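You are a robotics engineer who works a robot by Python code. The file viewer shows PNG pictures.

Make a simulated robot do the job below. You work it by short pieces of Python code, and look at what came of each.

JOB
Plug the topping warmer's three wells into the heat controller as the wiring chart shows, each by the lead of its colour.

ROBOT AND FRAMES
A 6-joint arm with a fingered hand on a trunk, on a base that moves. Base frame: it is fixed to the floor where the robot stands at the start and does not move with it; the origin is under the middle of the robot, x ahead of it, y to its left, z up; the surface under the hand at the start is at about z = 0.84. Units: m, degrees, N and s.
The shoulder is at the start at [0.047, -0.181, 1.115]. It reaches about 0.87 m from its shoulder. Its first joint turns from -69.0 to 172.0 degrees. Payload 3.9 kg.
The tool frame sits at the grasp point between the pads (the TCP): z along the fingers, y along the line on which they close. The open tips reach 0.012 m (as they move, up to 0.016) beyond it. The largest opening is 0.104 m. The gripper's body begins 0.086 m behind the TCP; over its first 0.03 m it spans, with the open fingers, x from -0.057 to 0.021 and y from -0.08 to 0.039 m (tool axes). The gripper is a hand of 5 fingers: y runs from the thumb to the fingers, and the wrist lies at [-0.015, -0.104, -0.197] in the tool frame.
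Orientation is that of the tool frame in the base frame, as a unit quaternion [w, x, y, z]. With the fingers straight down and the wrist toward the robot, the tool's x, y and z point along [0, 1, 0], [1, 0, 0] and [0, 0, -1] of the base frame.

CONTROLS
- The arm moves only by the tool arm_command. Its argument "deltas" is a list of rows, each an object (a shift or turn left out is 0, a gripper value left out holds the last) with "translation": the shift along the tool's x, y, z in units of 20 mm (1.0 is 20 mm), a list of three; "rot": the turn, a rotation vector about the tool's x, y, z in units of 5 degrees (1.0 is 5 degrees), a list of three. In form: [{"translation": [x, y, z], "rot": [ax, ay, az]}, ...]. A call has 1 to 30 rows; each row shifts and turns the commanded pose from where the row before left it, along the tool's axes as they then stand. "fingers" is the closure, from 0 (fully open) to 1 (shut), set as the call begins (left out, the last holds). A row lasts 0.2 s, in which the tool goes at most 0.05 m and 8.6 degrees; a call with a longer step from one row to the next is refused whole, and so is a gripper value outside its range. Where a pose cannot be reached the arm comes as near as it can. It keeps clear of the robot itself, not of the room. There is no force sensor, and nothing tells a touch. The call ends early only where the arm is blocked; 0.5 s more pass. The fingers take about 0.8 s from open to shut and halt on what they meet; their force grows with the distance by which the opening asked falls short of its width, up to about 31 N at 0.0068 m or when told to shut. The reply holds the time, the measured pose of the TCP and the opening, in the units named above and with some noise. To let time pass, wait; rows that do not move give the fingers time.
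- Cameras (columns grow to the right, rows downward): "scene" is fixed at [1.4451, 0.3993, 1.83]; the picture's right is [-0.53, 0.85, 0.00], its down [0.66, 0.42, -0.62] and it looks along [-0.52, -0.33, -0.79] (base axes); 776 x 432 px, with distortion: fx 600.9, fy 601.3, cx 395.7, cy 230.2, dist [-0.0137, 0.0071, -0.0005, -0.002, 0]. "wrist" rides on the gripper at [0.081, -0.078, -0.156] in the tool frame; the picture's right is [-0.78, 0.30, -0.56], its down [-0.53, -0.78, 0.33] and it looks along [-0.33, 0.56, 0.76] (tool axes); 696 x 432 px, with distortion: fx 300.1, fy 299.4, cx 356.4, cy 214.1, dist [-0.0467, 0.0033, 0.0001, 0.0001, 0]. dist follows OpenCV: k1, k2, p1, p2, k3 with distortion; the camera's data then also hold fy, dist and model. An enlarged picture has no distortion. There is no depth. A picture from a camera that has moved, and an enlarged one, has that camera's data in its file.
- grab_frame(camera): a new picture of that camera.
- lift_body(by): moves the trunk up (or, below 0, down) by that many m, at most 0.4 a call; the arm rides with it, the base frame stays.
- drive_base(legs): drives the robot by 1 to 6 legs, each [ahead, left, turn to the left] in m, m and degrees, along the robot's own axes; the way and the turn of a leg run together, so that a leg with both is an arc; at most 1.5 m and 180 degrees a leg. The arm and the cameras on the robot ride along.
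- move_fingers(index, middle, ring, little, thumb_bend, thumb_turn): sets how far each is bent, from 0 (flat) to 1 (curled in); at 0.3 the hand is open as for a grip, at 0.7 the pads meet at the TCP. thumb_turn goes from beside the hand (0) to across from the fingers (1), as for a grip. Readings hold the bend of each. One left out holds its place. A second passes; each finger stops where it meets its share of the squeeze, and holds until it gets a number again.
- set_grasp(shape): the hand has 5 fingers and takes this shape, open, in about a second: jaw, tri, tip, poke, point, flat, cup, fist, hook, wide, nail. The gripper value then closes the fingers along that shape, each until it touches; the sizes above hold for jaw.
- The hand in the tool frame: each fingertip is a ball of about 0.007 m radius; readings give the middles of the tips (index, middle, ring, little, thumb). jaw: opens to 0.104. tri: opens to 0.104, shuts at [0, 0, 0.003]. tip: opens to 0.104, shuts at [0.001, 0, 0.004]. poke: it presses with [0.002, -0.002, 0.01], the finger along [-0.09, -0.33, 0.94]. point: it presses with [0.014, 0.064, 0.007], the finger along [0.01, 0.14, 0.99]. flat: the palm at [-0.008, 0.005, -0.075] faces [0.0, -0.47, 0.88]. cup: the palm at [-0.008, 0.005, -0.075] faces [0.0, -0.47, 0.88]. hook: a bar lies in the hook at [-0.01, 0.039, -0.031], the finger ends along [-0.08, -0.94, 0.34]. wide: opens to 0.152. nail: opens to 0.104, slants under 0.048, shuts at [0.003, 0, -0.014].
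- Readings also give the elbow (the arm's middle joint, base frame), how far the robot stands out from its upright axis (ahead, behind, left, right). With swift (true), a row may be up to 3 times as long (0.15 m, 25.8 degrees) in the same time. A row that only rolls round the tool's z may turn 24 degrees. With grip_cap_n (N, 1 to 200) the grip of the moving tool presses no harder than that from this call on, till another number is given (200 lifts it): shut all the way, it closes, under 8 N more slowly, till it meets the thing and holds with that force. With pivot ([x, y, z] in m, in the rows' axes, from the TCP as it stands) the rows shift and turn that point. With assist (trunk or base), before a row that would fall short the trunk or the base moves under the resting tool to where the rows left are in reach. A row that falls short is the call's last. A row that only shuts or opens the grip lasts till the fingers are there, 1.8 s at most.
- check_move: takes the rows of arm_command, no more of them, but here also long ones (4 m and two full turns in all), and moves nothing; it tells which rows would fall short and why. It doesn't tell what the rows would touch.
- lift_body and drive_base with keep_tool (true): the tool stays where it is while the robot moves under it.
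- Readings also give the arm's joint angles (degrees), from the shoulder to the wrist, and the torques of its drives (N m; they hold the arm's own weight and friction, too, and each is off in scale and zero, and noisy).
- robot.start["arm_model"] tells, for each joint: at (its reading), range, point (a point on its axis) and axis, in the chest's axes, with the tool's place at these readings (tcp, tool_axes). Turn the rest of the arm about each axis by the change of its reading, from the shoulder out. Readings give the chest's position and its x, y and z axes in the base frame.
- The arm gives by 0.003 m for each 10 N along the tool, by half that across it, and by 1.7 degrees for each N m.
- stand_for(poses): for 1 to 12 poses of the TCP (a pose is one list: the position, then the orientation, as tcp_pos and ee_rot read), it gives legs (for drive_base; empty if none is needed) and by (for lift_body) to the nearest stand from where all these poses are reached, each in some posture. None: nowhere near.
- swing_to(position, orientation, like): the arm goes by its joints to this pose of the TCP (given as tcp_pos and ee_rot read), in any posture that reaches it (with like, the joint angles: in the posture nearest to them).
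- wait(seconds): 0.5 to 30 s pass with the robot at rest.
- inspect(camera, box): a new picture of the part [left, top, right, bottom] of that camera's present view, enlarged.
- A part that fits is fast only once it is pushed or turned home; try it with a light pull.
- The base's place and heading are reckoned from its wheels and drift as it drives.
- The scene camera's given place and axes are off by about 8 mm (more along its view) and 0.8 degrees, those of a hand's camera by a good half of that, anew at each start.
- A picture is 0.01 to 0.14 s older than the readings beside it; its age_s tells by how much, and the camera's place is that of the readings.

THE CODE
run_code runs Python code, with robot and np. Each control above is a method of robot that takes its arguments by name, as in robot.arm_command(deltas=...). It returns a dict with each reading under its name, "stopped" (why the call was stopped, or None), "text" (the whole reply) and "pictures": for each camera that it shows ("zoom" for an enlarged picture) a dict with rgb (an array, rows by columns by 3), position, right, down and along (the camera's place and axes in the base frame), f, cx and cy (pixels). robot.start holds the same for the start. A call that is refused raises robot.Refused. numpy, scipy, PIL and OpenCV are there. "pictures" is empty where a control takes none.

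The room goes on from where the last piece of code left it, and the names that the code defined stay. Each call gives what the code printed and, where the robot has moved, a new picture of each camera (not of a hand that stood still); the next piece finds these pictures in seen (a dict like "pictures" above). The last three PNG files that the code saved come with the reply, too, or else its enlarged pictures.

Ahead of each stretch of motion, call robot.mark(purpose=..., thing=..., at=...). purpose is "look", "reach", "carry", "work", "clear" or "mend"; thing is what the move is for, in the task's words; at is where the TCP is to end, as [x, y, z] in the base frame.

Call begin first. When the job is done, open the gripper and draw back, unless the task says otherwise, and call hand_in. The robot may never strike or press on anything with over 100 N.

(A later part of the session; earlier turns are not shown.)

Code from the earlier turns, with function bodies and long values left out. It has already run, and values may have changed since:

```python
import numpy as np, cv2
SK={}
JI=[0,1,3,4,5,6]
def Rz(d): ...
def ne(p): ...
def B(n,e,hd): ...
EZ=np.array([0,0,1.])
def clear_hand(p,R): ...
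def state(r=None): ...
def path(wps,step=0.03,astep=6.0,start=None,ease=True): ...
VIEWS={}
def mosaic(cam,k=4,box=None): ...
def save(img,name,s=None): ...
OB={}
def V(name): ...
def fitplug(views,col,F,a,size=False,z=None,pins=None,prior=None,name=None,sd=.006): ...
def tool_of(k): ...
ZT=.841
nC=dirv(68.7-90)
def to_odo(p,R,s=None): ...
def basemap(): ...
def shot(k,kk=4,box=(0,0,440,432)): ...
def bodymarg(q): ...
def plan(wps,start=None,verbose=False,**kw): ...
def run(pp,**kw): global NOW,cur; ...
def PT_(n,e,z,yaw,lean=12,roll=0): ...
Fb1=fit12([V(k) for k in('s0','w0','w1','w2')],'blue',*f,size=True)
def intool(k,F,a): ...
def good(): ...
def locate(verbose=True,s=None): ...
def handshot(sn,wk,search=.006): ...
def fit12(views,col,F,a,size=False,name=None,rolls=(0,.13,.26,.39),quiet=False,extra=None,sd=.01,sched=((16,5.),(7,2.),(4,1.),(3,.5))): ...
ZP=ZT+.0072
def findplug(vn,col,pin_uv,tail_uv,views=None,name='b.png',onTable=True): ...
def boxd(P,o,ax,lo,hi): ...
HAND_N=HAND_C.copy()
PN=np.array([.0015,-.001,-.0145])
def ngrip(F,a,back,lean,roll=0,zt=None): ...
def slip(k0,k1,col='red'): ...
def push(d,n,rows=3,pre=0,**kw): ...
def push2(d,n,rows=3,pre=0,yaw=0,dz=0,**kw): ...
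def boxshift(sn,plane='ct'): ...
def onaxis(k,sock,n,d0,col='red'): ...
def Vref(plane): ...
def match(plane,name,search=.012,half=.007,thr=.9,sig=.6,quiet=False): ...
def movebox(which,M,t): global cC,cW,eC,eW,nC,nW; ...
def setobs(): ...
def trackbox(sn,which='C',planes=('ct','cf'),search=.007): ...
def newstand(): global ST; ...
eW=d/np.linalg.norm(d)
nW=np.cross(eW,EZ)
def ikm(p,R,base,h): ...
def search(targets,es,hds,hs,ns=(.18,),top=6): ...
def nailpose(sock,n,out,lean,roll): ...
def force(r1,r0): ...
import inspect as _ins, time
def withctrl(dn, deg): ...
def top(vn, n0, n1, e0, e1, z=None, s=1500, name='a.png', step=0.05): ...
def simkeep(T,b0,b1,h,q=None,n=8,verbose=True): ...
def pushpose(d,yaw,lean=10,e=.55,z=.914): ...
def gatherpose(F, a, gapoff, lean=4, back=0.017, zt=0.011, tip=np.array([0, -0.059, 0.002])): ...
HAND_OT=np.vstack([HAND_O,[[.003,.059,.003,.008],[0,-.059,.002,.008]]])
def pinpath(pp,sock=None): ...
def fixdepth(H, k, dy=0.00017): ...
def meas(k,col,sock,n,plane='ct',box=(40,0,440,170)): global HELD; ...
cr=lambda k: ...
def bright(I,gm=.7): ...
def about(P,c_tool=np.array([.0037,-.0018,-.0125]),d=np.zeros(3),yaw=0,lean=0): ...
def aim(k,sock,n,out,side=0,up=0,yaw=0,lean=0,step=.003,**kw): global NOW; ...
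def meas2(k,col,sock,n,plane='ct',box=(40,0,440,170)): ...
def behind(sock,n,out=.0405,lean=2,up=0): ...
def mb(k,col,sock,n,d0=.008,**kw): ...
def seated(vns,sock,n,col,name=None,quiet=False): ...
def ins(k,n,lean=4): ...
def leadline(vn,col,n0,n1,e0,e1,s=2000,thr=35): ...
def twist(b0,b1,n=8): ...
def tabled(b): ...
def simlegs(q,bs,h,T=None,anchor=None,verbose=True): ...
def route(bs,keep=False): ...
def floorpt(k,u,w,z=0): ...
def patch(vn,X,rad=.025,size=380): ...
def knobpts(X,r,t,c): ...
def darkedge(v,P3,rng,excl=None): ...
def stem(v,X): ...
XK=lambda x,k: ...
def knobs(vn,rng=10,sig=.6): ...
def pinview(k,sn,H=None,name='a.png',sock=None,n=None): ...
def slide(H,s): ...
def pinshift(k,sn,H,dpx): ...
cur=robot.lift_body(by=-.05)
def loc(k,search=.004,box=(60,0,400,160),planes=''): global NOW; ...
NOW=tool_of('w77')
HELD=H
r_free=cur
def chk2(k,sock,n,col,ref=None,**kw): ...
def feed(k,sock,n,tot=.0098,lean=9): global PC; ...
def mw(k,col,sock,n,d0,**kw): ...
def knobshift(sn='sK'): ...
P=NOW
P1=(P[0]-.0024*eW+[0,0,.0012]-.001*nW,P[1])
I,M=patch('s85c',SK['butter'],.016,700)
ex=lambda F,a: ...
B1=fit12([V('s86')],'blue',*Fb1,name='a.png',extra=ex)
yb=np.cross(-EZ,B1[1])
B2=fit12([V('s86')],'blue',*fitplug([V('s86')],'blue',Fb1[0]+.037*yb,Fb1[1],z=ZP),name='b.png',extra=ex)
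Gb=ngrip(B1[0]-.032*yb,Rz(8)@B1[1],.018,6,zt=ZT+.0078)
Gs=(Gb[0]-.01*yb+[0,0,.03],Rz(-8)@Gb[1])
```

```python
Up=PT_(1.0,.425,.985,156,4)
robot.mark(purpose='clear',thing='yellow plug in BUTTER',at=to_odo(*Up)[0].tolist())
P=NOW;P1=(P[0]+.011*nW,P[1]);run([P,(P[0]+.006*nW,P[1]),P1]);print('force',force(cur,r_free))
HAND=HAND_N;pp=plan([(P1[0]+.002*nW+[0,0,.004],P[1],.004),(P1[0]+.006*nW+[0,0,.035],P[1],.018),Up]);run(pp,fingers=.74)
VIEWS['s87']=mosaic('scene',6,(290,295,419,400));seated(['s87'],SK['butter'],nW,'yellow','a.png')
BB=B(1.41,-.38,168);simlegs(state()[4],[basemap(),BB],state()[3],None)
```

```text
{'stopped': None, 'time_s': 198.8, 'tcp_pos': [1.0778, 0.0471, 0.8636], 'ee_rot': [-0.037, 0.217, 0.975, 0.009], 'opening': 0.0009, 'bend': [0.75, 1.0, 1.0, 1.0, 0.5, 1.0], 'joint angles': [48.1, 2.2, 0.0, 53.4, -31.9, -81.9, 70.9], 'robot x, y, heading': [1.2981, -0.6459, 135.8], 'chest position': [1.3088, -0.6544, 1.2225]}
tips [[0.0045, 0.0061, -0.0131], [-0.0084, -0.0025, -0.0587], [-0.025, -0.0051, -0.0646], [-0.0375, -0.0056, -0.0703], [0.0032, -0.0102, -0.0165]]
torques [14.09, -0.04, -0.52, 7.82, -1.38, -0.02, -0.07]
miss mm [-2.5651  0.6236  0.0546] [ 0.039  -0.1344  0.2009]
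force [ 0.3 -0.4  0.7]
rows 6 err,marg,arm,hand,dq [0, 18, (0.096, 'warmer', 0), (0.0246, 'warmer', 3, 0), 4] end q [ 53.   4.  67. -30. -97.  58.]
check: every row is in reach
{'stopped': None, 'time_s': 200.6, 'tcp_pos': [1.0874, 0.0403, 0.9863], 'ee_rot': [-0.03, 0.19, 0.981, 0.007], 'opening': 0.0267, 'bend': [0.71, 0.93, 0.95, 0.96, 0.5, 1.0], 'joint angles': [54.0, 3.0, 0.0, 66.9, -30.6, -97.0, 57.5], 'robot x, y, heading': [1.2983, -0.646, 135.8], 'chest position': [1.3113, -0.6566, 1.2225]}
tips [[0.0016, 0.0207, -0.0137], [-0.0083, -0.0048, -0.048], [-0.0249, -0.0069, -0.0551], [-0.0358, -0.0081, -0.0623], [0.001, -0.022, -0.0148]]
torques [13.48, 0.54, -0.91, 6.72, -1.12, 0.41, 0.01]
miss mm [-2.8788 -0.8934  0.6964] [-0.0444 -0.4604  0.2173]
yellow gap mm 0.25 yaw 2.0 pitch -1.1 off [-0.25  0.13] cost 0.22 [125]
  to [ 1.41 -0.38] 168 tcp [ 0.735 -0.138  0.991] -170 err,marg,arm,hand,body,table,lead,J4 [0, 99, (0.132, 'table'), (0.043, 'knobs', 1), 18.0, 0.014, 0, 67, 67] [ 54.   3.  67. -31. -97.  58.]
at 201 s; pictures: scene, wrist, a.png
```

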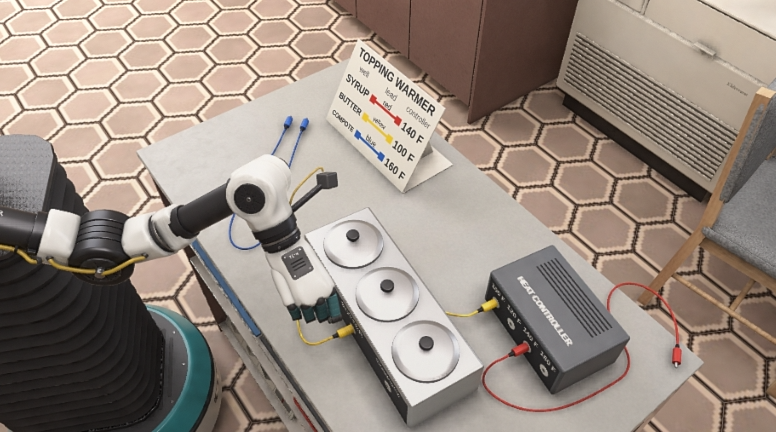

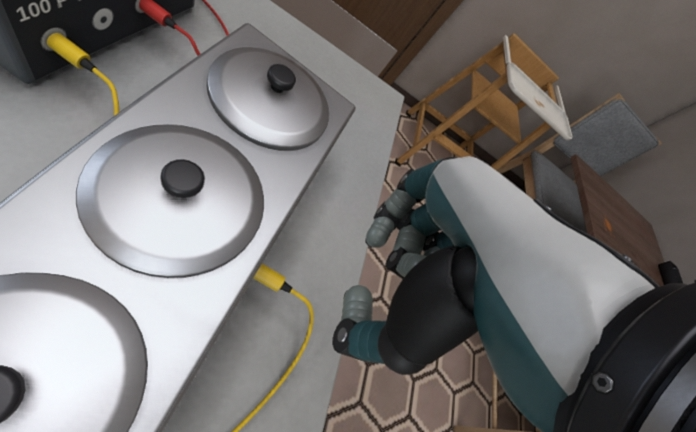

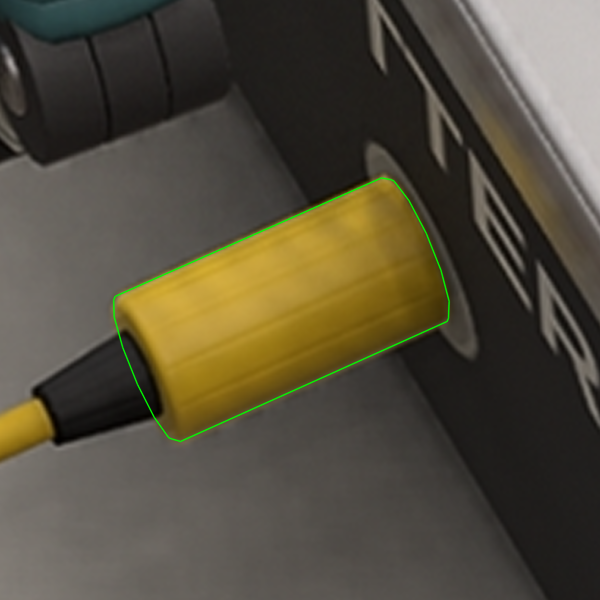

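```python
loc('w88',box=(0,0,360,230),planes='cf');shot('w88b',6,(15,12,131,84));VIEWS['s88c']=mosaic('scene',6,(440,285,569,375));seated(['s88c','w88b'],SK['100'],nC,'yellow','a.png')
NOW=tool_of('w88');BB=B(1.43,-.40,168);simlegs(state()[4],[basemap(),BB],state()[3],None)
for T in(Gb,Gs):r_=ikm(*T,BB,state()[3]);print(np.round(r_[0][JI]),bodymarg(r_[0]))
robot.mark(purpose='reach',thing='blue lead, first plug',at=to_odo(*Gb)[0].tolist())
route([BB])
```

```text
cf w88 none
knobs w88 {'butter': (55, [0.04, -0.24], 0.52), 'compote': (61, [0.15, -0.44], 0.25)}
{'s82': [0.3, 0.2, 0.4, 0.1], 's83': [0.1, 0.1, 0.1, 0.1], 's84': [0.2, 0.1, 0.1, 0.3], 's85': [0.1, 0.2, 0.1, 0.4], 's88': [0.0, 0.1, 0.1, 0.1]} stand [4.09, 3.16, -0.46, 0.01, 0.03, -1.86] noise [0.06, 0.08, 0.15, -0.08, -0.01, -0.03]
yellow gap mm 0.20 yaw -1.2 pitch 4.1 off [-0.64 -0.11] cost 0.37 [111, 181]
  to [ 1.43 -0.4 ] 168 tcp [ 0.755 -0.158  0.991] -170 err,marg,arm,hand,body,table,lead,J4 [0, 99, (0.133, 'table'), (0.0433, 'knobs', 1), 18.0, 0.023, 0, 67, 67] [ 54.   3.  67. -31. -97.  58.]
[ 34.   6.  73. -18. -75.  49.] 21.156282408492746
[ 36.   4.  75. -23. -82.  55.] 18.754309505342363
legs [[-0.043  0.244 34.056]]
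{'stopped': None, 'time_s': 203.3, 'tcp_pos': [0.666, -0.4321, 0.9868], 'ee_rot': [-0.031, -0.108, 0.994, -0.002], 'opening': 0.0267, 'bend': [0.71, 0.93, 0.95, 0.96, 0.5, 1.0], 'joint angles': [54.0, 2.9, 0.0, 66.8, -30.6, -97.0, 57.5], 'robot x, y, heading': [1.2287, -0.8797, 170.3], 'chest position': [1.244, -0.8797, 1.2226]}
tips [[0.0016, 0.0207, -0.0137], [-0.0083, -0.0048, -0.048], [-0.0249, -0.0069, -0.0551], [-0.0358, -0.0081, -0.0623], [0.001, -0.022, -0.0148]]
[]
base ne [ 1.4323 -0.3996  0.    ] 168.44407676938602 tcp ne [ 0.7556 -0.1615  0.9862] reading [ 0.7545 -0.1613  0.9863]
at 203 s; pictures: scene, wrist, a.png
```

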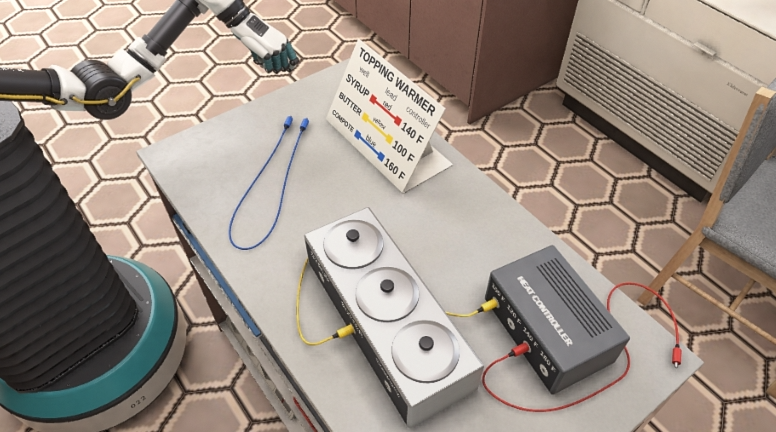

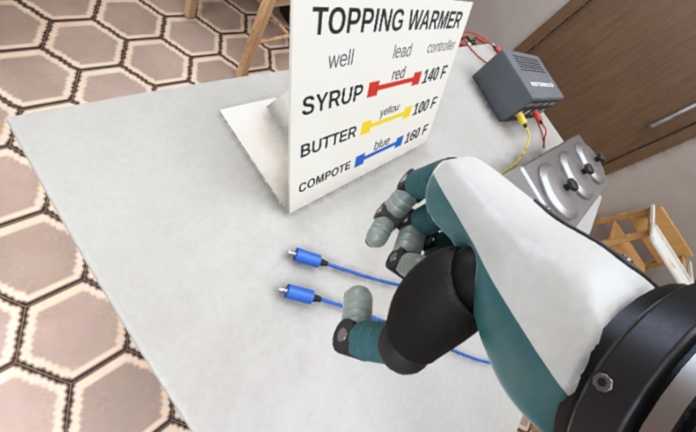

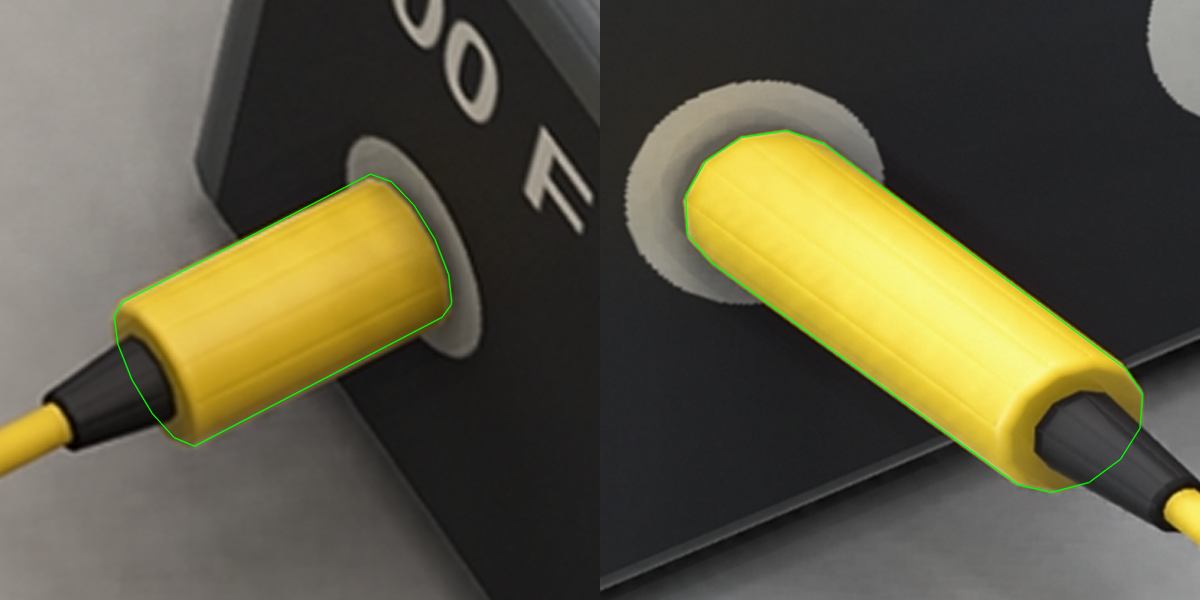

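```python
shot('w89',3,(0,0,696,432))
s=robot.grab_frame(camera='scene')['pictures']['scene']
save(s,'a.png',1.6)
save(bright(V('w89')['rgb']),'b.png',.6)
print(cur['text'])
```

```text
time_s: 203.3
tcp_pos: [0.666, -0.4321, 0.9868]
ee_rot: [-0.031, -0.108, 0.994, -0.002]
opening: 0.0267
shape: nail
bend: [0.71, 0.93, 0.95, 0.96, 0.5, 1.0]
fingertips: [[0.0016, 0.0207, -0.0137], [-0.0083, -0.0048, -0.048], [-0.0249, -0.0069, -0.0551], [-0.0358, -0.0081, -0.0623], [0.001, -0.022, -0.0148]]
joint angles: [54.0, 2.9, 0.0, 66.8, -30.6, -97.0, 57.5]
joint torques: [13.51, 0.9, -0.25, 7.05, -1.07, 0.41, 0.02]
elbow: [0.9662, -0.6318, 1.0404]
trunk travel left (down, up): [-0.327, 0.131]
robot x, y, heading: [1.2287, -0.8797, 170.3]
stands out: [0.662, 0.296, 0.284, 0.407]
chest position: [1.244, -0.8797, 1.2226]
chest axes: [[-0.9846, 0.1678, -0.0483], [-0.1681, -0.9858, 0.0023], [-0.0473, 0.0104, 0.9988]]
at 203 s; pictures: a.png, b.png
```

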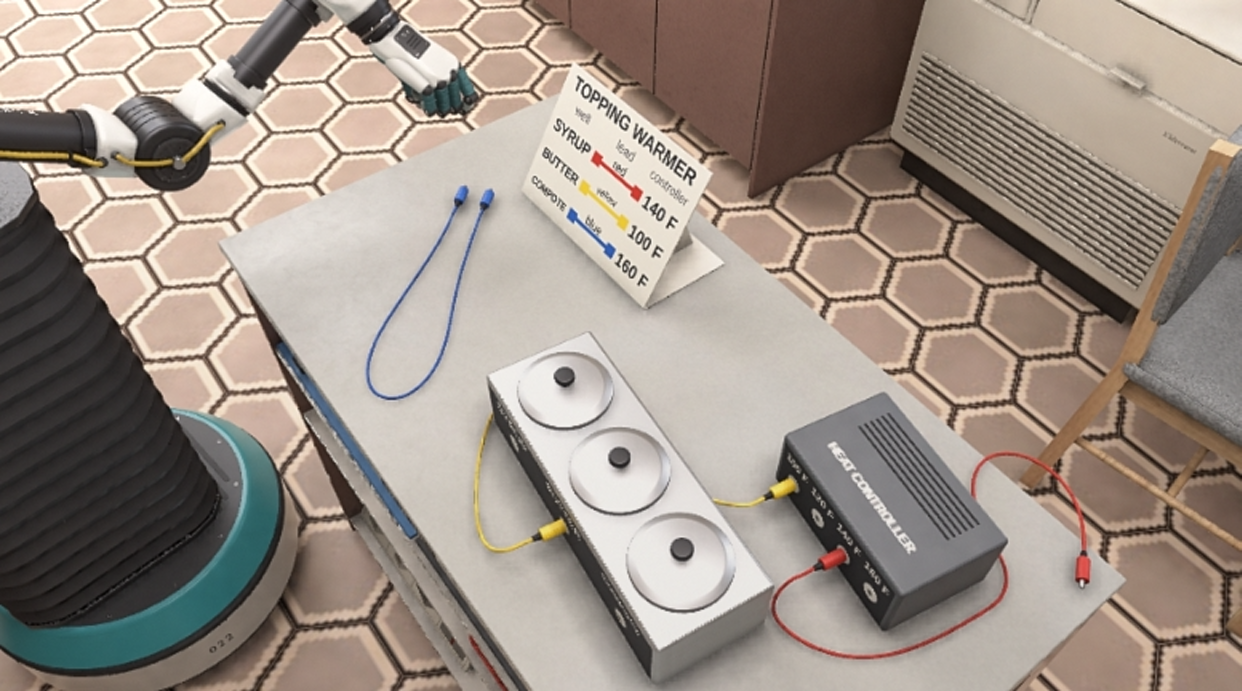

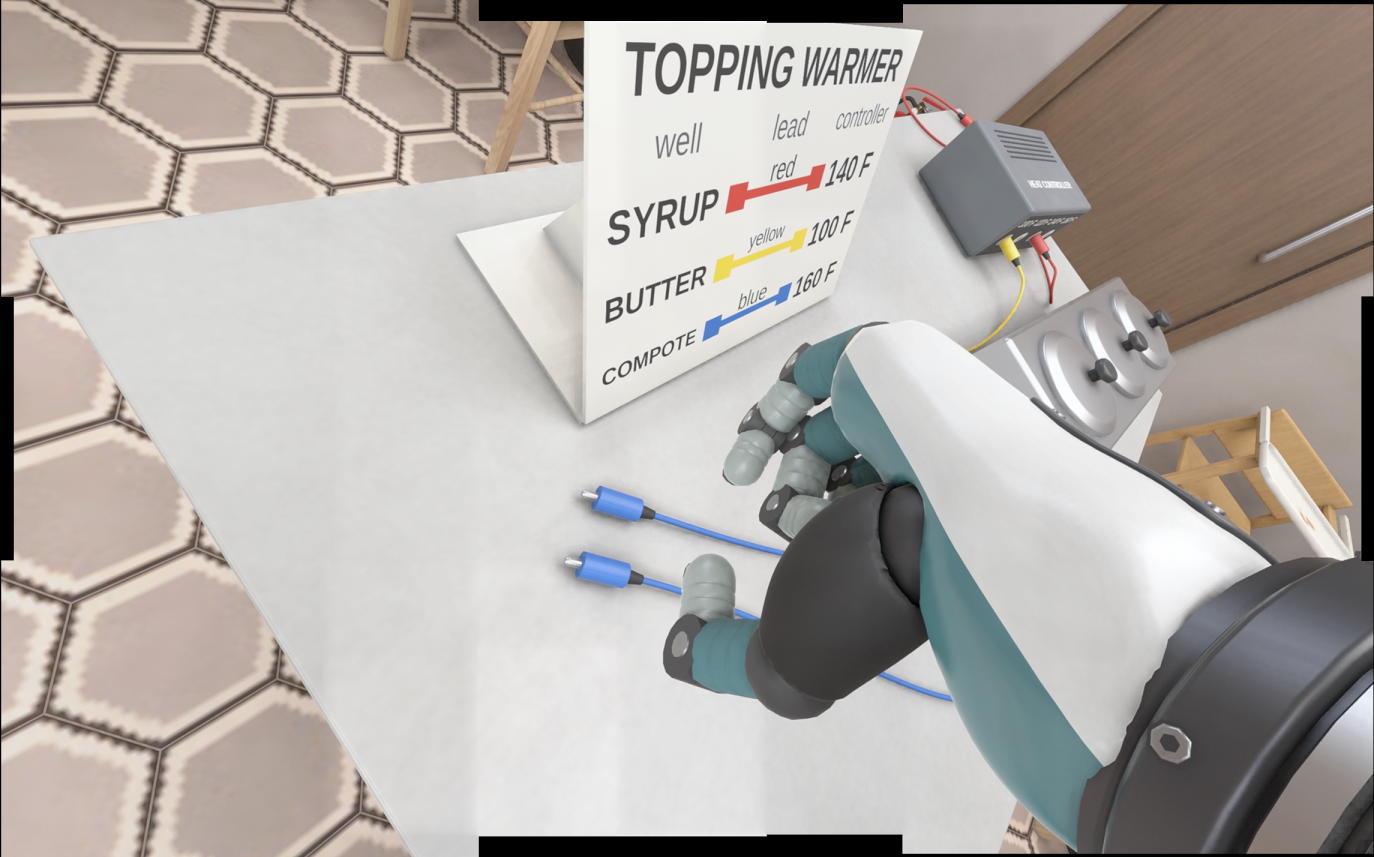

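```python
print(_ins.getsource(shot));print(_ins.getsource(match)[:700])
match('sg','w89',search=.015,half=.01,thr=.85)
locate()
try:
    handshot('s89','w89',search=.008);locate()
except Exception as ex: print('hs',ex)
knobs('w89',rng=6);locate()
match('sg','w89',search=.004,half=.01,thr=.85);locate()
P=tool_of('w89');print(ne(P[0]),ne(NOW[0]))
```

```text
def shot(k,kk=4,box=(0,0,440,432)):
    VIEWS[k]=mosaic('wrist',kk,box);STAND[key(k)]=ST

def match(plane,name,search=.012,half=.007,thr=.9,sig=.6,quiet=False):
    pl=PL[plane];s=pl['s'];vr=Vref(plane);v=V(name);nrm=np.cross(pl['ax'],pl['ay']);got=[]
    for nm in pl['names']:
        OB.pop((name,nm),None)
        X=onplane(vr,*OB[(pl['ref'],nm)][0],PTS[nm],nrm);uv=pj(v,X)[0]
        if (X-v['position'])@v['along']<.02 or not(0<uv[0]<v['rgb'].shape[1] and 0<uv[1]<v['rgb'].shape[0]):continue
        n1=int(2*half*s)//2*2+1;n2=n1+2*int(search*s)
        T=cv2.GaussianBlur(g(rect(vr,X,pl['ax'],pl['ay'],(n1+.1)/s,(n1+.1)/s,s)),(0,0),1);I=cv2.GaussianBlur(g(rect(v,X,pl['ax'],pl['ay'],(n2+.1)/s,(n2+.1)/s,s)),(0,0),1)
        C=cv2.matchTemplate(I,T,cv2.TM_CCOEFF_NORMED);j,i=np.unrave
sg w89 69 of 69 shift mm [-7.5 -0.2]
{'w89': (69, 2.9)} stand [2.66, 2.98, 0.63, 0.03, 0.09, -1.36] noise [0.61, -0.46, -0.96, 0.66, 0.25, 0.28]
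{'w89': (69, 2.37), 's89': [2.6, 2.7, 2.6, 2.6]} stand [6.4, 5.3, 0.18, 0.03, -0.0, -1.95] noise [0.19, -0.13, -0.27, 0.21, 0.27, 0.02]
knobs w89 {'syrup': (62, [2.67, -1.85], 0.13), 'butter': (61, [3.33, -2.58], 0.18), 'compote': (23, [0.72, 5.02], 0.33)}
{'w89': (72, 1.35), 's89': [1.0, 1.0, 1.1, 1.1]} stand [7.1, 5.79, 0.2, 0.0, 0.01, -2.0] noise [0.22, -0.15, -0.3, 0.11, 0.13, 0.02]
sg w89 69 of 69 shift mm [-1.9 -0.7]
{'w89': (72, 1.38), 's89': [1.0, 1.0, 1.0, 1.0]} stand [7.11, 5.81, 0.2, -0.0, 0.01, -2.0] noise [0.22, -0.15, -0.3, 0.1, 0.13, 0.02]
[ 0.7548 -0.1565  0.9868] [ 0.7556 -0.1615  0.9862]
at 203 s; pictures: 2079_zoom.png, 2080_zoom.png
```

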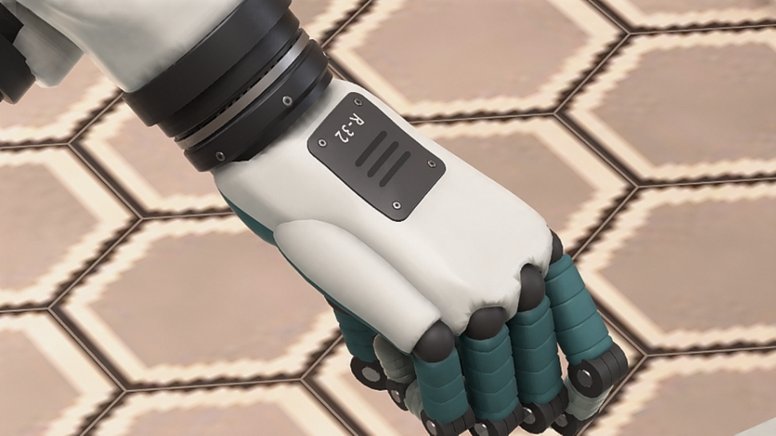

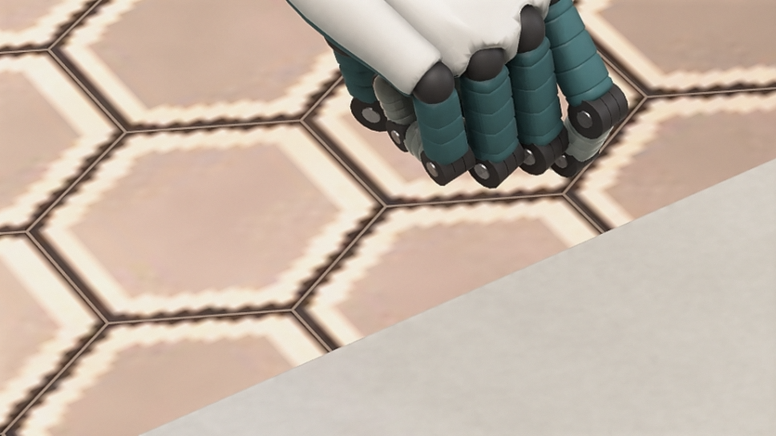

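```python
knobs('w89',rng=3);OB.pop(('w89','kncompote'),None);locate()
NOW=tool_of('w89')
shot('w89b',6,(270,225,400,310))
VIEWS['s89b']=mosaic('scene',6,(240,90,369,162))
print(B1,B2)
vs=[V('w89b'),V('s89b')]
out=[]
for nm,Bq in (('b1',B1),('b2',B2)):
    f=fitplug([vs[0]],'blue',*Bq,z=ZP)
    f1=fit12([vs[0]],'blue',*f,name=nm+'.png',extra=(lambda F,a:[(F[2]-ZP)/.001,a[2]/.03]))
    f2=fit12(vs,'blue',*f1)
    out.append(f1)
```

```text
knobs w89 {'syrup': (62, [1.26, -0.99], 0.13), 'butter': (61, [1.43, -1.33], 0.18)}
{'w89': (71, 1.12), 's89': [0.8, 0.8, 0.9, 0.9]} stand [7.41, 5.75, 0.21, -0.0, 0.01, -2.03] noise [0.22, -0.15, -0.31, 0.1, 0.11, 0.02]
(array([ 0.6412, -0.408 ,  0.8444]), array([-0.9287, -0.3708,  0.0011])) (array([ 0.6264, -0.3708,  0.8444]), array([-0.9285, -0.3714,  0.0009]))
blue front [ 0.6422 -0.4076  0.845 ] ne [ 0.7456 -0.1504  0.845 ] yaw -158.3 pitch 0.0 r 0.0073 L 0.0278
blue front ne [ 0.7454 -0.1506  0.8453] yaw -158.0 pitch 1.3 roll 28 r 0.00740 L 0.02790 cost 0.120 [243] [ 0. -0.]
blue front ne [ 0.7454 -0.1506  0.8451] yaw -158.3 pitch 0.5 roll 4 r 0.00740 L 0.02790 cost 0.109 [243, 92] [0.1 0.2 0.7 0. ]
blue front [ 0.6274 -0.3704  0.8451] ne [ 0.7184 -0.121   0.8451] yaw -158.3 pitch -0.1 r 0.0073 L 0.0278
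blue front ne [ 0.7183 -0.1212  0.8454] yaw -157.8 pitch 1.5 roll 1 r 0.00740 L 0.02790 cost 0.134 [227] [ 0. -0.]
blue front ne [ 0.7182 -0.121   0.8451] yaw -158.2 pitch 0.4 roll 2 r 0.00740 L 0.02790 cost 0.115 [225, 93] [ 0.   0.2  0.4 -0.1]
at 203 s; pictures: b1.png, b2.png
```

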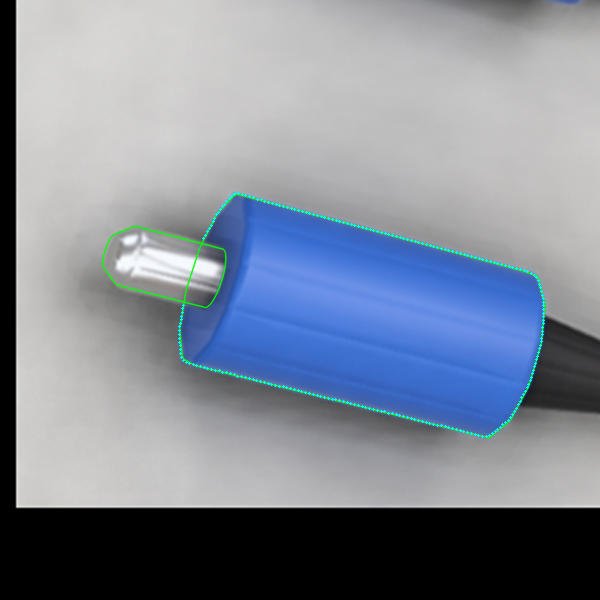

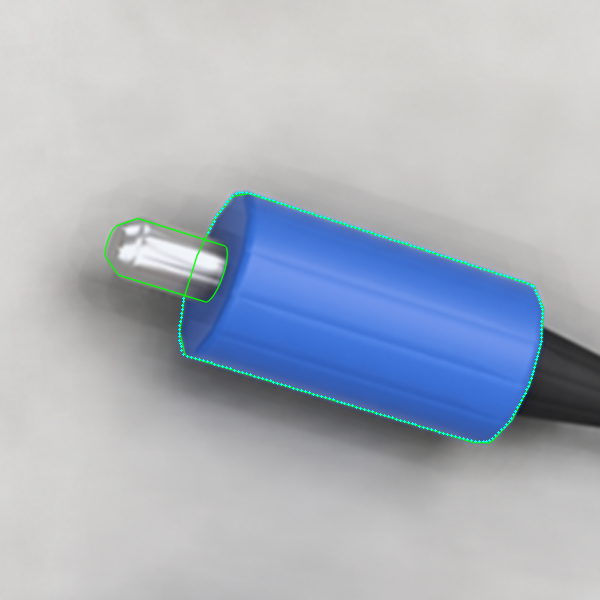

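```python
B1,B2=[(np.r_[f[0][:2],ZP],np.r_[f[1][:2],0]/np.linalg.norm(f[1][:2])) for f in out]
IT=np.array([-.001,.058,.0025])
G0=gatherpose(*B1,-.020,lean=4,back=.015,zt=.011,tip=IT)
yb=G0[1][:,1]*[1,1,0];yb/=np.linalg.norm(yb)
G1=(G0[0]-yb*.0376,G0[1])
Gup=(G1[0]+EZ*.018+yb*.003,G0[1])
print(ne(G0[0]),ne(G1[0]),ne(NOW[0]))
HAND=HAND_OT
pp=plan([(G0[0]+EZ*.035,G0[1]),G0,G1,Gup])
print(len(pp))
```

```text
[ 0.7817 -0.1687  0.8511] [ 0.8073 -0.1962  0.8511] [ 0.7548 -0.1565  0.9868]
rows 7 err,marg,arm,hand,dq [np.float64(0.0001), 19, (0.086, 'table', 5), (0.0028, 'table', 21, 5), 6] end q [ 34.  -0.  80. -29. -86.  53.]
check: every row is in reach
8
at 203 s; pictures: scene, wrist
```

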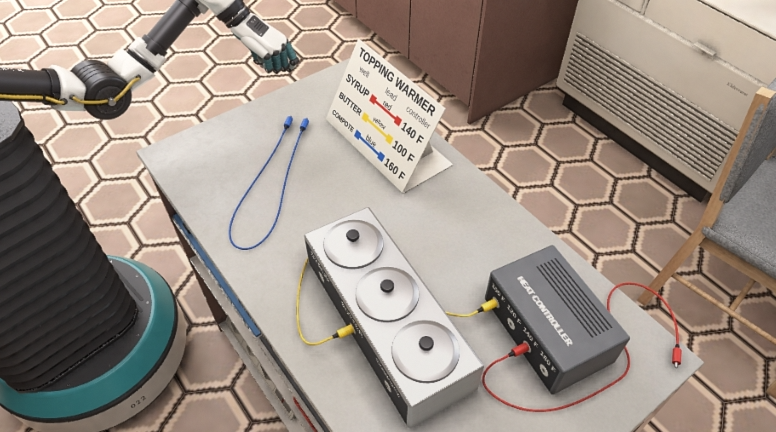

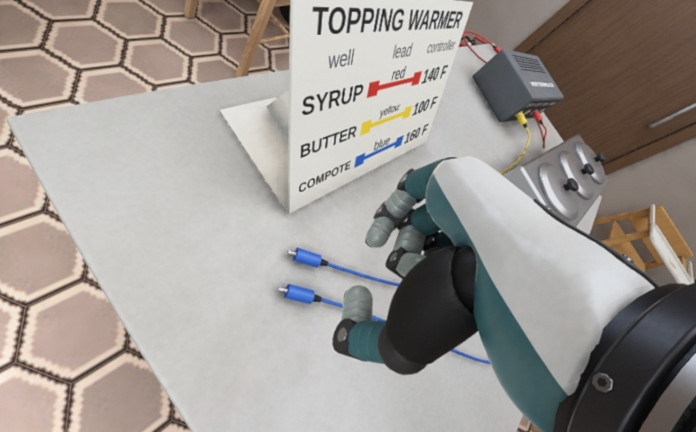

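```python
robot.mark(purpose='reach',thing='blue lead, first plug',at=to_odo(G1[0]-yb*0,G1[1])[0].tolist())
R=G0[1]
pp=path([(G0[0]+EZ*.032,R)],start=NOW,step=.027)
pp+=[(G0[0]+EZ*.015,R),(G0[0]+EZ*.004,R),G0]+[(G0[0]-yb*d,R) for d in (.004,.012,.021,.030,.0376)]+[(G1[0]+EZ*.004+yb*.002,R),(G1[0]+EZ*.018+yb*.006,R)]
run(pp,fingers=0)
```

```text
{'stopped': None, 'time_s': 206.4, 'tcp_pos': [0.699, -0.4818, 0.8699], 'ee_rot': [-0.033, -0.206, 0.978, -0.006], 'opening': 0.1037, 'bend': [0.3, 0.93, 0.95, 0.96, 0.3, 0.97], 'joint angles': [34.8, -0.9, 0.0, 79.2, -29.2, -86.6, 53.3], 'robot x, y, heading': [1.2287, -0.8796, 170.3], 'chest position': [1.2445, -0.8799, 1.2226]}
tips [[0.0001, 0.0579, 0.0014], [-0.0083, -0.0048, -0.048], [-0.0249, -0.0069, -0.0551], [-0.0358, -0.0081, -0.0623], [-0.0002, -0.0603, 0.0019]]
torques [11.59, -0.01, -0.49, 7.42, -1.16, 0.33, 0.02]
miss mm [-2.2676 -1.4817  1.1403] [ 0.1529 -0.0972 -0.198 ]
at 206 s; pictures: scene, wrist
```

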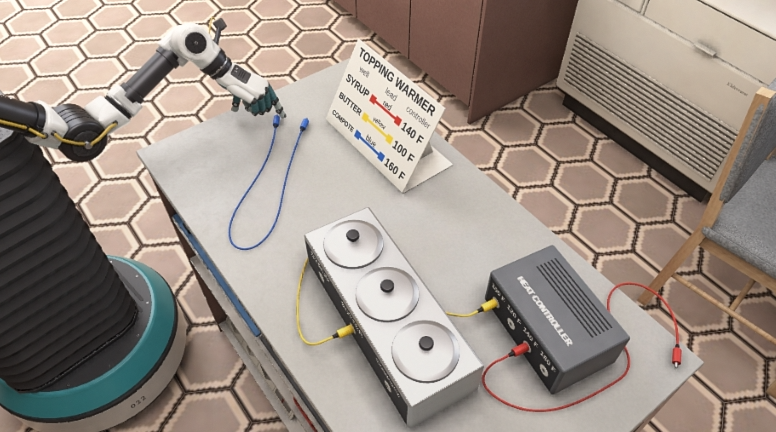

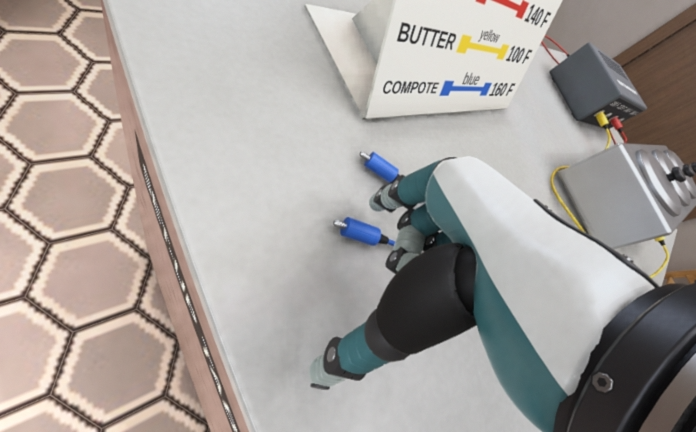

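```python
shot('w90',4,(290,0,530,270))
match('sg','w90',search=.004,half=.01,thr=.85);handshot('s90','w90',search=.005);locate()
shot('w90b',6,(315,190,430,265));VIEWS['s90b']=mosaic('scene',6,(230,90,359,162))
v=V('w90b');g0=(B1[0]-yb*.035,B1[1])
f=fitplug([v],'blue',*g0,z=ZP,sd=.02)
f1=fit12([v,V('s90b')],'blue',*f,name='b.png',extra=(lambda F,a:[(F[2]-ZP)/.001,a[2]/.03]))
P=tool_of('w90');print(ne(P[0]),ne(NOW[0]),(f1[0]-B2[0])@yb)
```

```text
sg w90 30 of 30 shift mm [1.7 1. ]
{'w89': (71, 1.12), 'w90': (30, 0.33), 's89': [0.8, 0.8, 0.9, 0.8], 's90': [0.1, 0.1, 0.3, 0.1]} stand [6.66, 6.59, 0.18, 0.01, 0.02, -1.97] noise [0.19, -0.08, 0.49, 0.11, -0.02, 0.02]
blue front [ 0.6556 -0.4375  0.8457] ne [ 0.7688 -0.1735  0.8457] yaw -146.2 pitch -1.2 r 0.0073 L 0.0278
blue front ne [ 0.7688 -0.1732  0.8454] yaw -145.6 pitch 0.5 roll 1 r 0.00740 L 0.02790 cost 0.185 [320, 89] [-0.   0.1  0.9  0.9]
[ 0.8026 -0.1925  0.8688] [ 0.8032 -0.1919  0.8691] -0.07248354150884241
at 206 s; pictures: b.png
```

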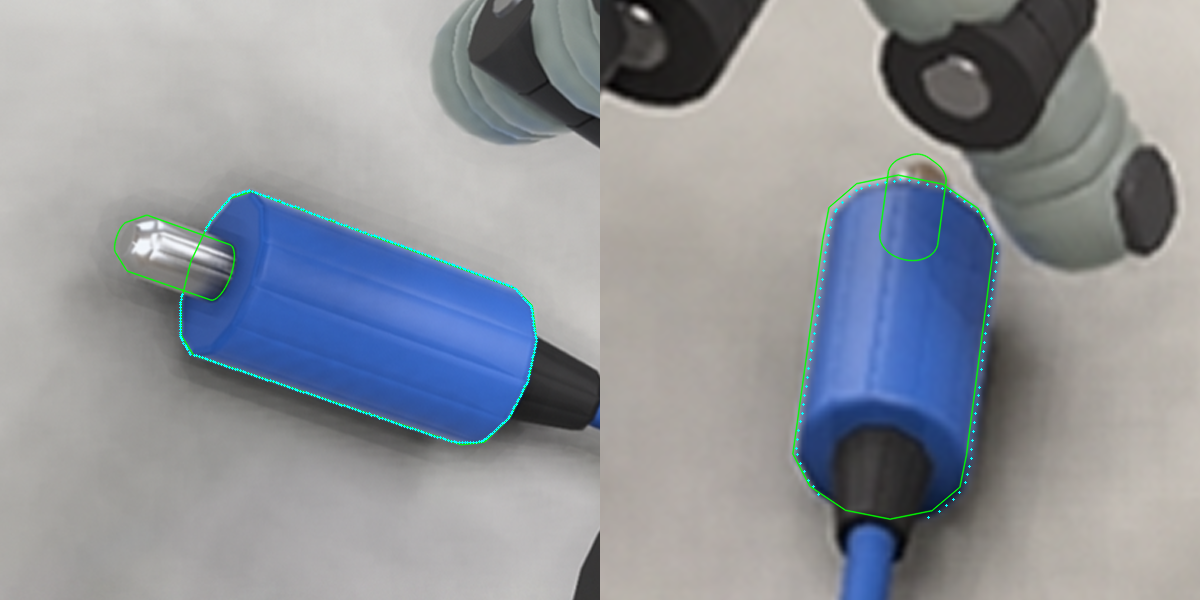

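```python
B1=(np.r_[f1[0][:2],ZP],np.r_[f1[1][:2],0]/np.linalg.norm(f1[1][:2]))
NOW=(NOW[0]*.5+P[0]*.5,P[1]); NOW=P
Gb=ngrip(*B1,back=.018,lean=5,zt=ZT+.0078)
HAND=HAND_N
print(ne(Gb[0]),PN)
pp=plan([(Gb[0]+EZ*.030,Gb[1],.012),(Gb[0]+EZ*.010,Gb[1],.012),(Gb[0]+EZ*.003,Gb[1],.007)],astep=4)
print([np.round(ne(p[0]),4) for p in pp])
```

```text
[ 0.7783 -0.1576  0.8307] [ 0.0015 -0.001  -0.0145]
rows 7 err,marg,arm,hand,dq [np.float64(0.0001), 23, (0.086, 'table', 1), (0.0093, 'table', 11, 7), 4] end q [ 33.   7.  74. -15. -75.  44.]
check: every row is in reach
[array([ 0.8026, -0.1925,  0.8688]), array([ 0.7931, -0.1789,  0.8683]), array([ 0.7854, -0.1678,  0.8667]), array([ 0.7803, -0.1604,  0.8641]), array([ 0.7783, -0.1576,  0.8608]), array([ 0.7783, -0.1576,  0.8511]), array([ 0.7783, -0.1576,  0.8398]), array([ 0.7783, -0.1576,  0.8337])]
at 206 s; pictures: scene, wrist
```

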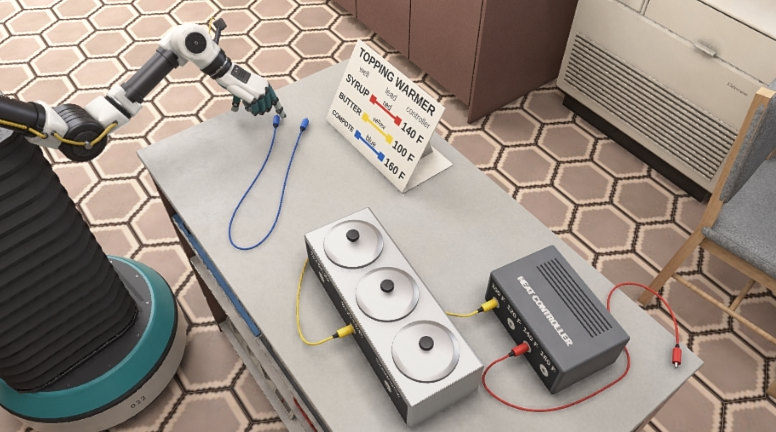

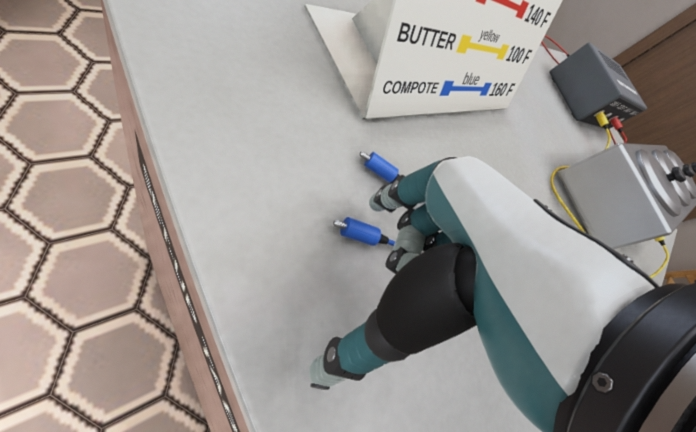

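```python
robot.mark(purpose='reach',thing='blue lead, first plug',at=to_odo(*Gb)[0].tolist())
run(pp,fingers=.74)
shot('w91',4,(290,0,530,270))
match('sg','w91',search=.004,half=.01,thr=.85);handshot('s91','w91',search=.005);locate()
shot('w91b',6,(290,205,420,340))
v=V('w91b');f=fit12([v],'blue',*B1,name='b.png',extra=(lambda F,a:[(F[2]-ZP)/.0005,a[2]/.02]))
intool('w91',*f);P=tool_of('w91');T=np.array(cur['fingertips']);print('tips height',[(P[0]+P[1]@t)[2]-ZT for t in T[[0,4]]])
save(bright(cr('w91b')),'a.png')
```

```text
{'stopped': None, 'time_s': 208.3, 'tcp_pos': [0.687, -0.4409, 0.8324], 'ee_rot': [-0.043, -0.315, 0.948, -0.013], 'opening': 0.0271, 'bend': [0.71, 0.93, 0.95, 0.96, 0.5, 1.0], 'joint angles': [33.4, 6.8, 0.0, 75.2, -15.2, -74.7, 43.4], 'robot x, y, heading': [1.2287, -0.8796, 170.3], 'chest position': [1.2442, -0.8792, 1.223]}
tips [[0.0018, 0.0198, -0.0145], [-0.0087, -0.004, -0.0473], [-0.0249, -0.0069, -0.0551], [-0.0358, -0.0081, -0.0623], [0.0022, -0.022, -0.0145]]
torques [11.72, 2.23, -0.59, 7.45, -1.05, 0.55, -0.09]
miss mm [-1.8952 -0.4565 -1.2139] [0.0433 0.2217 0.3413]
sg w91 14 of 14 shift mm [-1.1 -0.3]
{'w90': (30, 0.33), 'w91': (14, 0.32), 's89': [0.8, 0.8, 0.8, 0.8], 's90': [0.1, 0.1, 0.3, 0.1], 's91': [0.4, 0.1, 0.2, 0.3]} stand [6.89, 6.92, 0.18, 0.01, 0.02, -1.98] noise [0.57, -0.01, 0.46, -0.03, -0.0, 0.02]
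blue front ne [ 0.769  -0.1741  0.8468] yaw -145.1 pitch 1.3 roll 2 r 0.00740 L 0.02790 cost 0.322 [378] [ 0.1 -0.1]
   w91 in tool: pin tip [ 29.1613  -1.7142 -11.0857] centre [  5.8158  -1.6219 -12.6795] lean 3.9 yaw -0.2 tips mid [  2.   -1.1 -14.5]
tips height [np.float64(0.010425365049764213), np.float64(0.010376605308370701)]
at 208 s; pictures: scene, wrist, b.png, a.png
```

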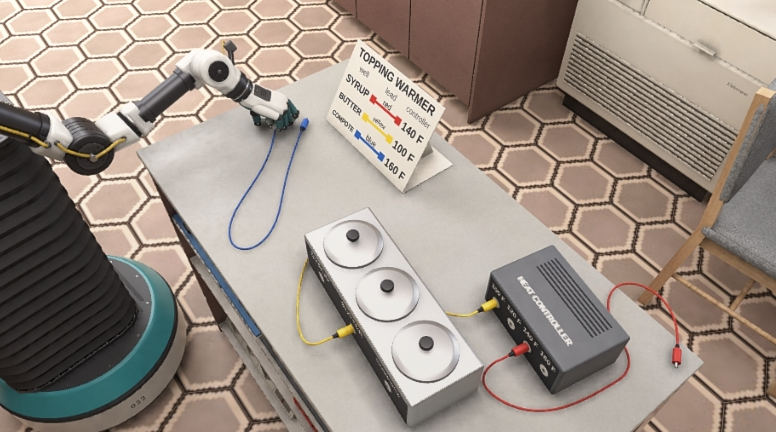

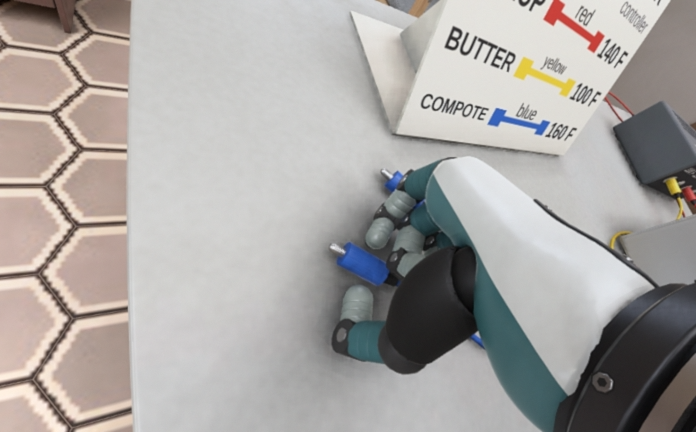

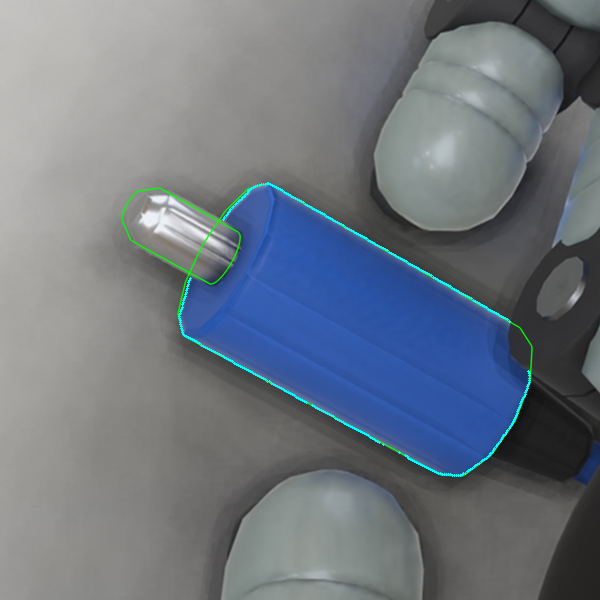

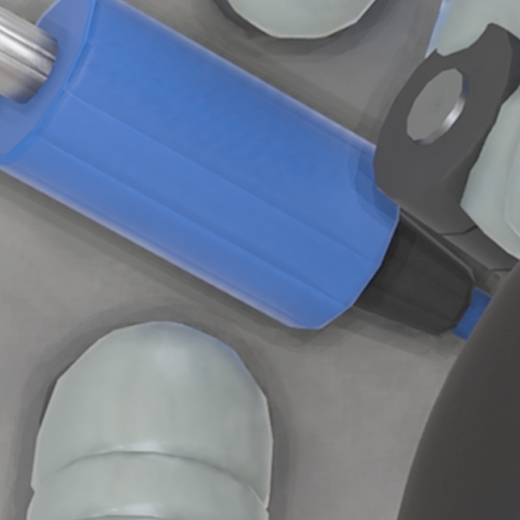

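```python
Pd=(NOW[0]-EZ*.0028,NOW[1])
run([NOW,Pd])
Pe=(Pd[0]-EZ*.0003,Pd[1])
run([NOW,Pe,Pe],fingers=1.0,grip_cap_n=5)
print(cur['opening'])
if .0115<cur['opening']<.0145:
    robot.mark(purpose='carry',thing='blue lead, first plug, to COMPOTE',at=to_odo(Pe[0]+EZ*.036,Pe[1])[0].tolist())
    run([NOW]+[(Pe[0]+EZ*z,Pe[1]) for z in (.004,.012,.020,.028,.036)])
shot('w92',4,(290,0,530,270));shot('w92b',6,(290,205,420,340));save(bright(cr('w92b')),'a.png')
```

```text
{'stopped': None, 'time_s': 209.0, 'tcp_pos': [0.6875, -0.4407, 0.8331], 'ee_rot': [-0.044, -0.315, 0.948, -0.012], 'opening': 0.0277, 'bend': [0.71, 0.93, 0.95, 0.96, 0.5, 1.0], 'joint angles': [33.3, 6.8, 0.0, 75.0, -15.2, -74.5, 43.5], 'robot x, y, heading': [1.2287, -0.8796, 170.3], 'chest position': [1.2445, -0.8796, 1.2231]}
tips [[0.0025, 0.0213, -0.0141], [-0.0087, -0.004, -0.0473], [-0.0249, -0.0069, -0.0551], [-0.0358, -0.0081, -0.0623], [0.0036, -0.0224, -0.0148]]
torques [10.59, 2.37, -0.17, 6.17, -0.86, 0.42, -0.08]
miss mm [-1.2473  0.085   2.2601] [0.1225 0.3614 0.3284]
{'stopped': None, 'time_s': 210.0, 'tcp_pos': [0.6869, -0.4407, 0.8334], 'ee_rot': [-0.044, -0.315, 0.948, -0.012], 'opening': 0.0123, 'bend': [0.74, 0.93, 0.95, 0.96, 0.5, 1.0], 'joint angles': [33.4, 6.9, 0.0, 74.9, -15.2, -74.4, 43.5], 'robot x, y, heading': [1.2287, -0.8796, 170.3], 'chest position': [1.2446, -0.8795, 1.223]}
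tips [[0.004, 0.0113, -0.0139], [-0.0099, -0.004, -0.0478], [-0.0249, -0.0069, -0.0551], [-0.0358, -0.0081, -0.0623], [0.0029, -0.0161, -0.015]]
torques [10.51, 1.75, -0.5, 6.62, -0.76, 0.19, -0.05]
miss mm [-1.8468  0.1057  2.8603] [0.1225 0.3614 0.3284]
0.0123
{'stopped': None, 'time_s': 211.4, 'tcp_pos': [0.6875, -0.4413, 0.8659], 'ee_rot': [-0.043, -0.315, 0.948, -0.013], 'opening': 0.0098, 'bend': [0.74, 1.0, 1.0, 1.0, 0.5, 1.0], 'joint angles': [34.9, 7.1, 0.0, 79.1, -14.7, -79.9, 41.7], 'robot x, y, heading': [1.2287, -0.8796, 170.3], 'chest position': [1.2441, -0.8792, 1.223]}
tips [[0.004, 0.0113, -0.0139], [-0.009, -0.0032, -0.0573], [-0.0249, -0.0061, -0.0643], [-0.0372, -0.0075, -0.0693], [0.0022, -0.0139, -0.0146]]
torques [11.92, 2.14, -0.47, 7.27, -1.05, 0.52, 0.0]
miss mm [-1.2575 -0.5222 -0.6401] [0.0446 0.2195 0.3348]
at 211 s; pictures: scene, wrist, a.png
```

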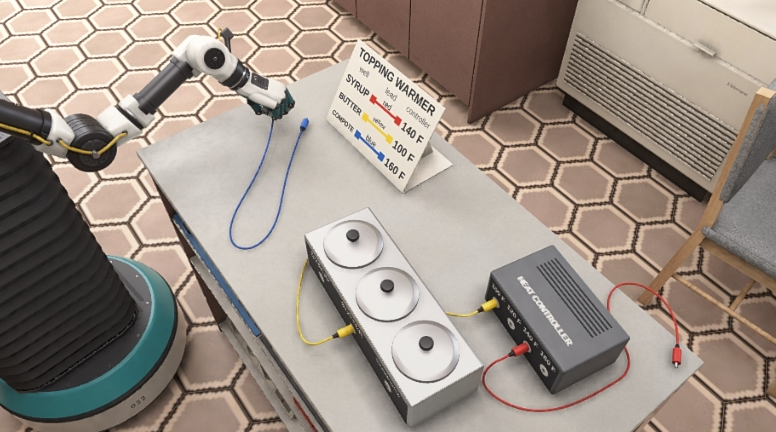

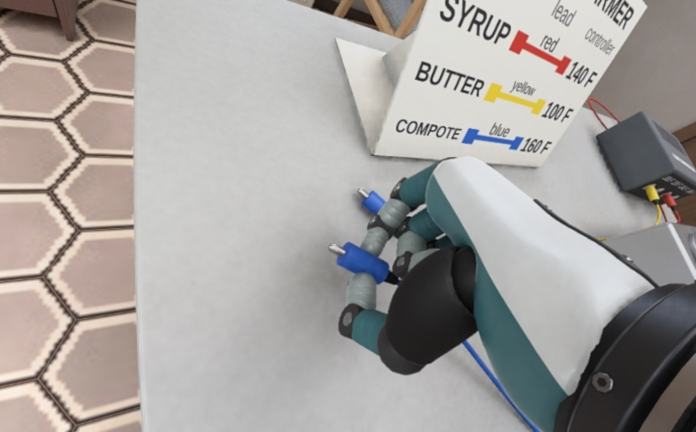

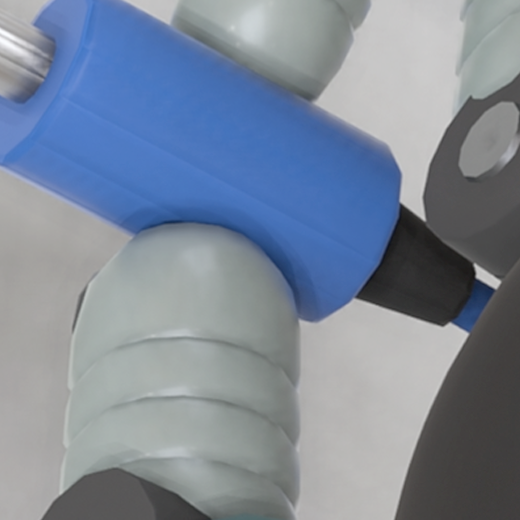

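```python
match('sg','w92',search=.004,half=.01,thr=.85);handshot('s92','w92',search=.005);locate()
print('yellow HELD',HELD)
p,R=tool_of('w92');g_=intool('w91',*f)
Fq,aq=fit12([V('w92b')],'blue',p+R@g_[0],R@g_[1],name='b.png');H92=intool('w92',Fq,aq)
for i in range(3): r=robot.grab_frame(camera='wrist');print(r.get('opening'),r.get('fingertips'))
```

```text
sg w92 25 of 25 shift mm [-0.1 -0.2]
{'w92': (25, 0.4), 's89': [0.7, 0.7, 0.8, 0.8], 's90': [0.1, 0.1, 0.3, 0.1], 's91': [0.4, 0.1, 0.2, 0.3], 's92': [0.3, 0.1, 0.3, 0.2]} stand [7.01, 6.98, 0.16, 0.0, 0.03, -1.99] noise [0.44, -0.21, -0.07, -0.01, -0.08, 0.08]
yellow HELD (array([ 0.0186, -0.0011, -0.0131]), array([ 0.9947, -0.0489, -0.0903]))
   w91 in tool: pin tip [ 29.165   -1.7104 -11.073 ] centre [  5.8196  -1.6189 -12.6679] lean 3.9 yaw -0.2 tips mid [  2.   -1.1 -14.5]
blue front ne [ 0.7699 -0.1736  0.8796] yaw -143.4 pitch 2.2 roll 29 r 0.00740 L 0.02790 cost 0.203 [342] [ 0. -0.]
   w92 in tool: pin tip [ 28.944   -1.8867 -11.0321] centre [  5.5892  -1.0827 -12.243 ] lean 3.0 yaw -2.0 tips mid [  3.1   -1.3  -14.25]
None None
None None
None None
at 211 s; pictures: b.png
```

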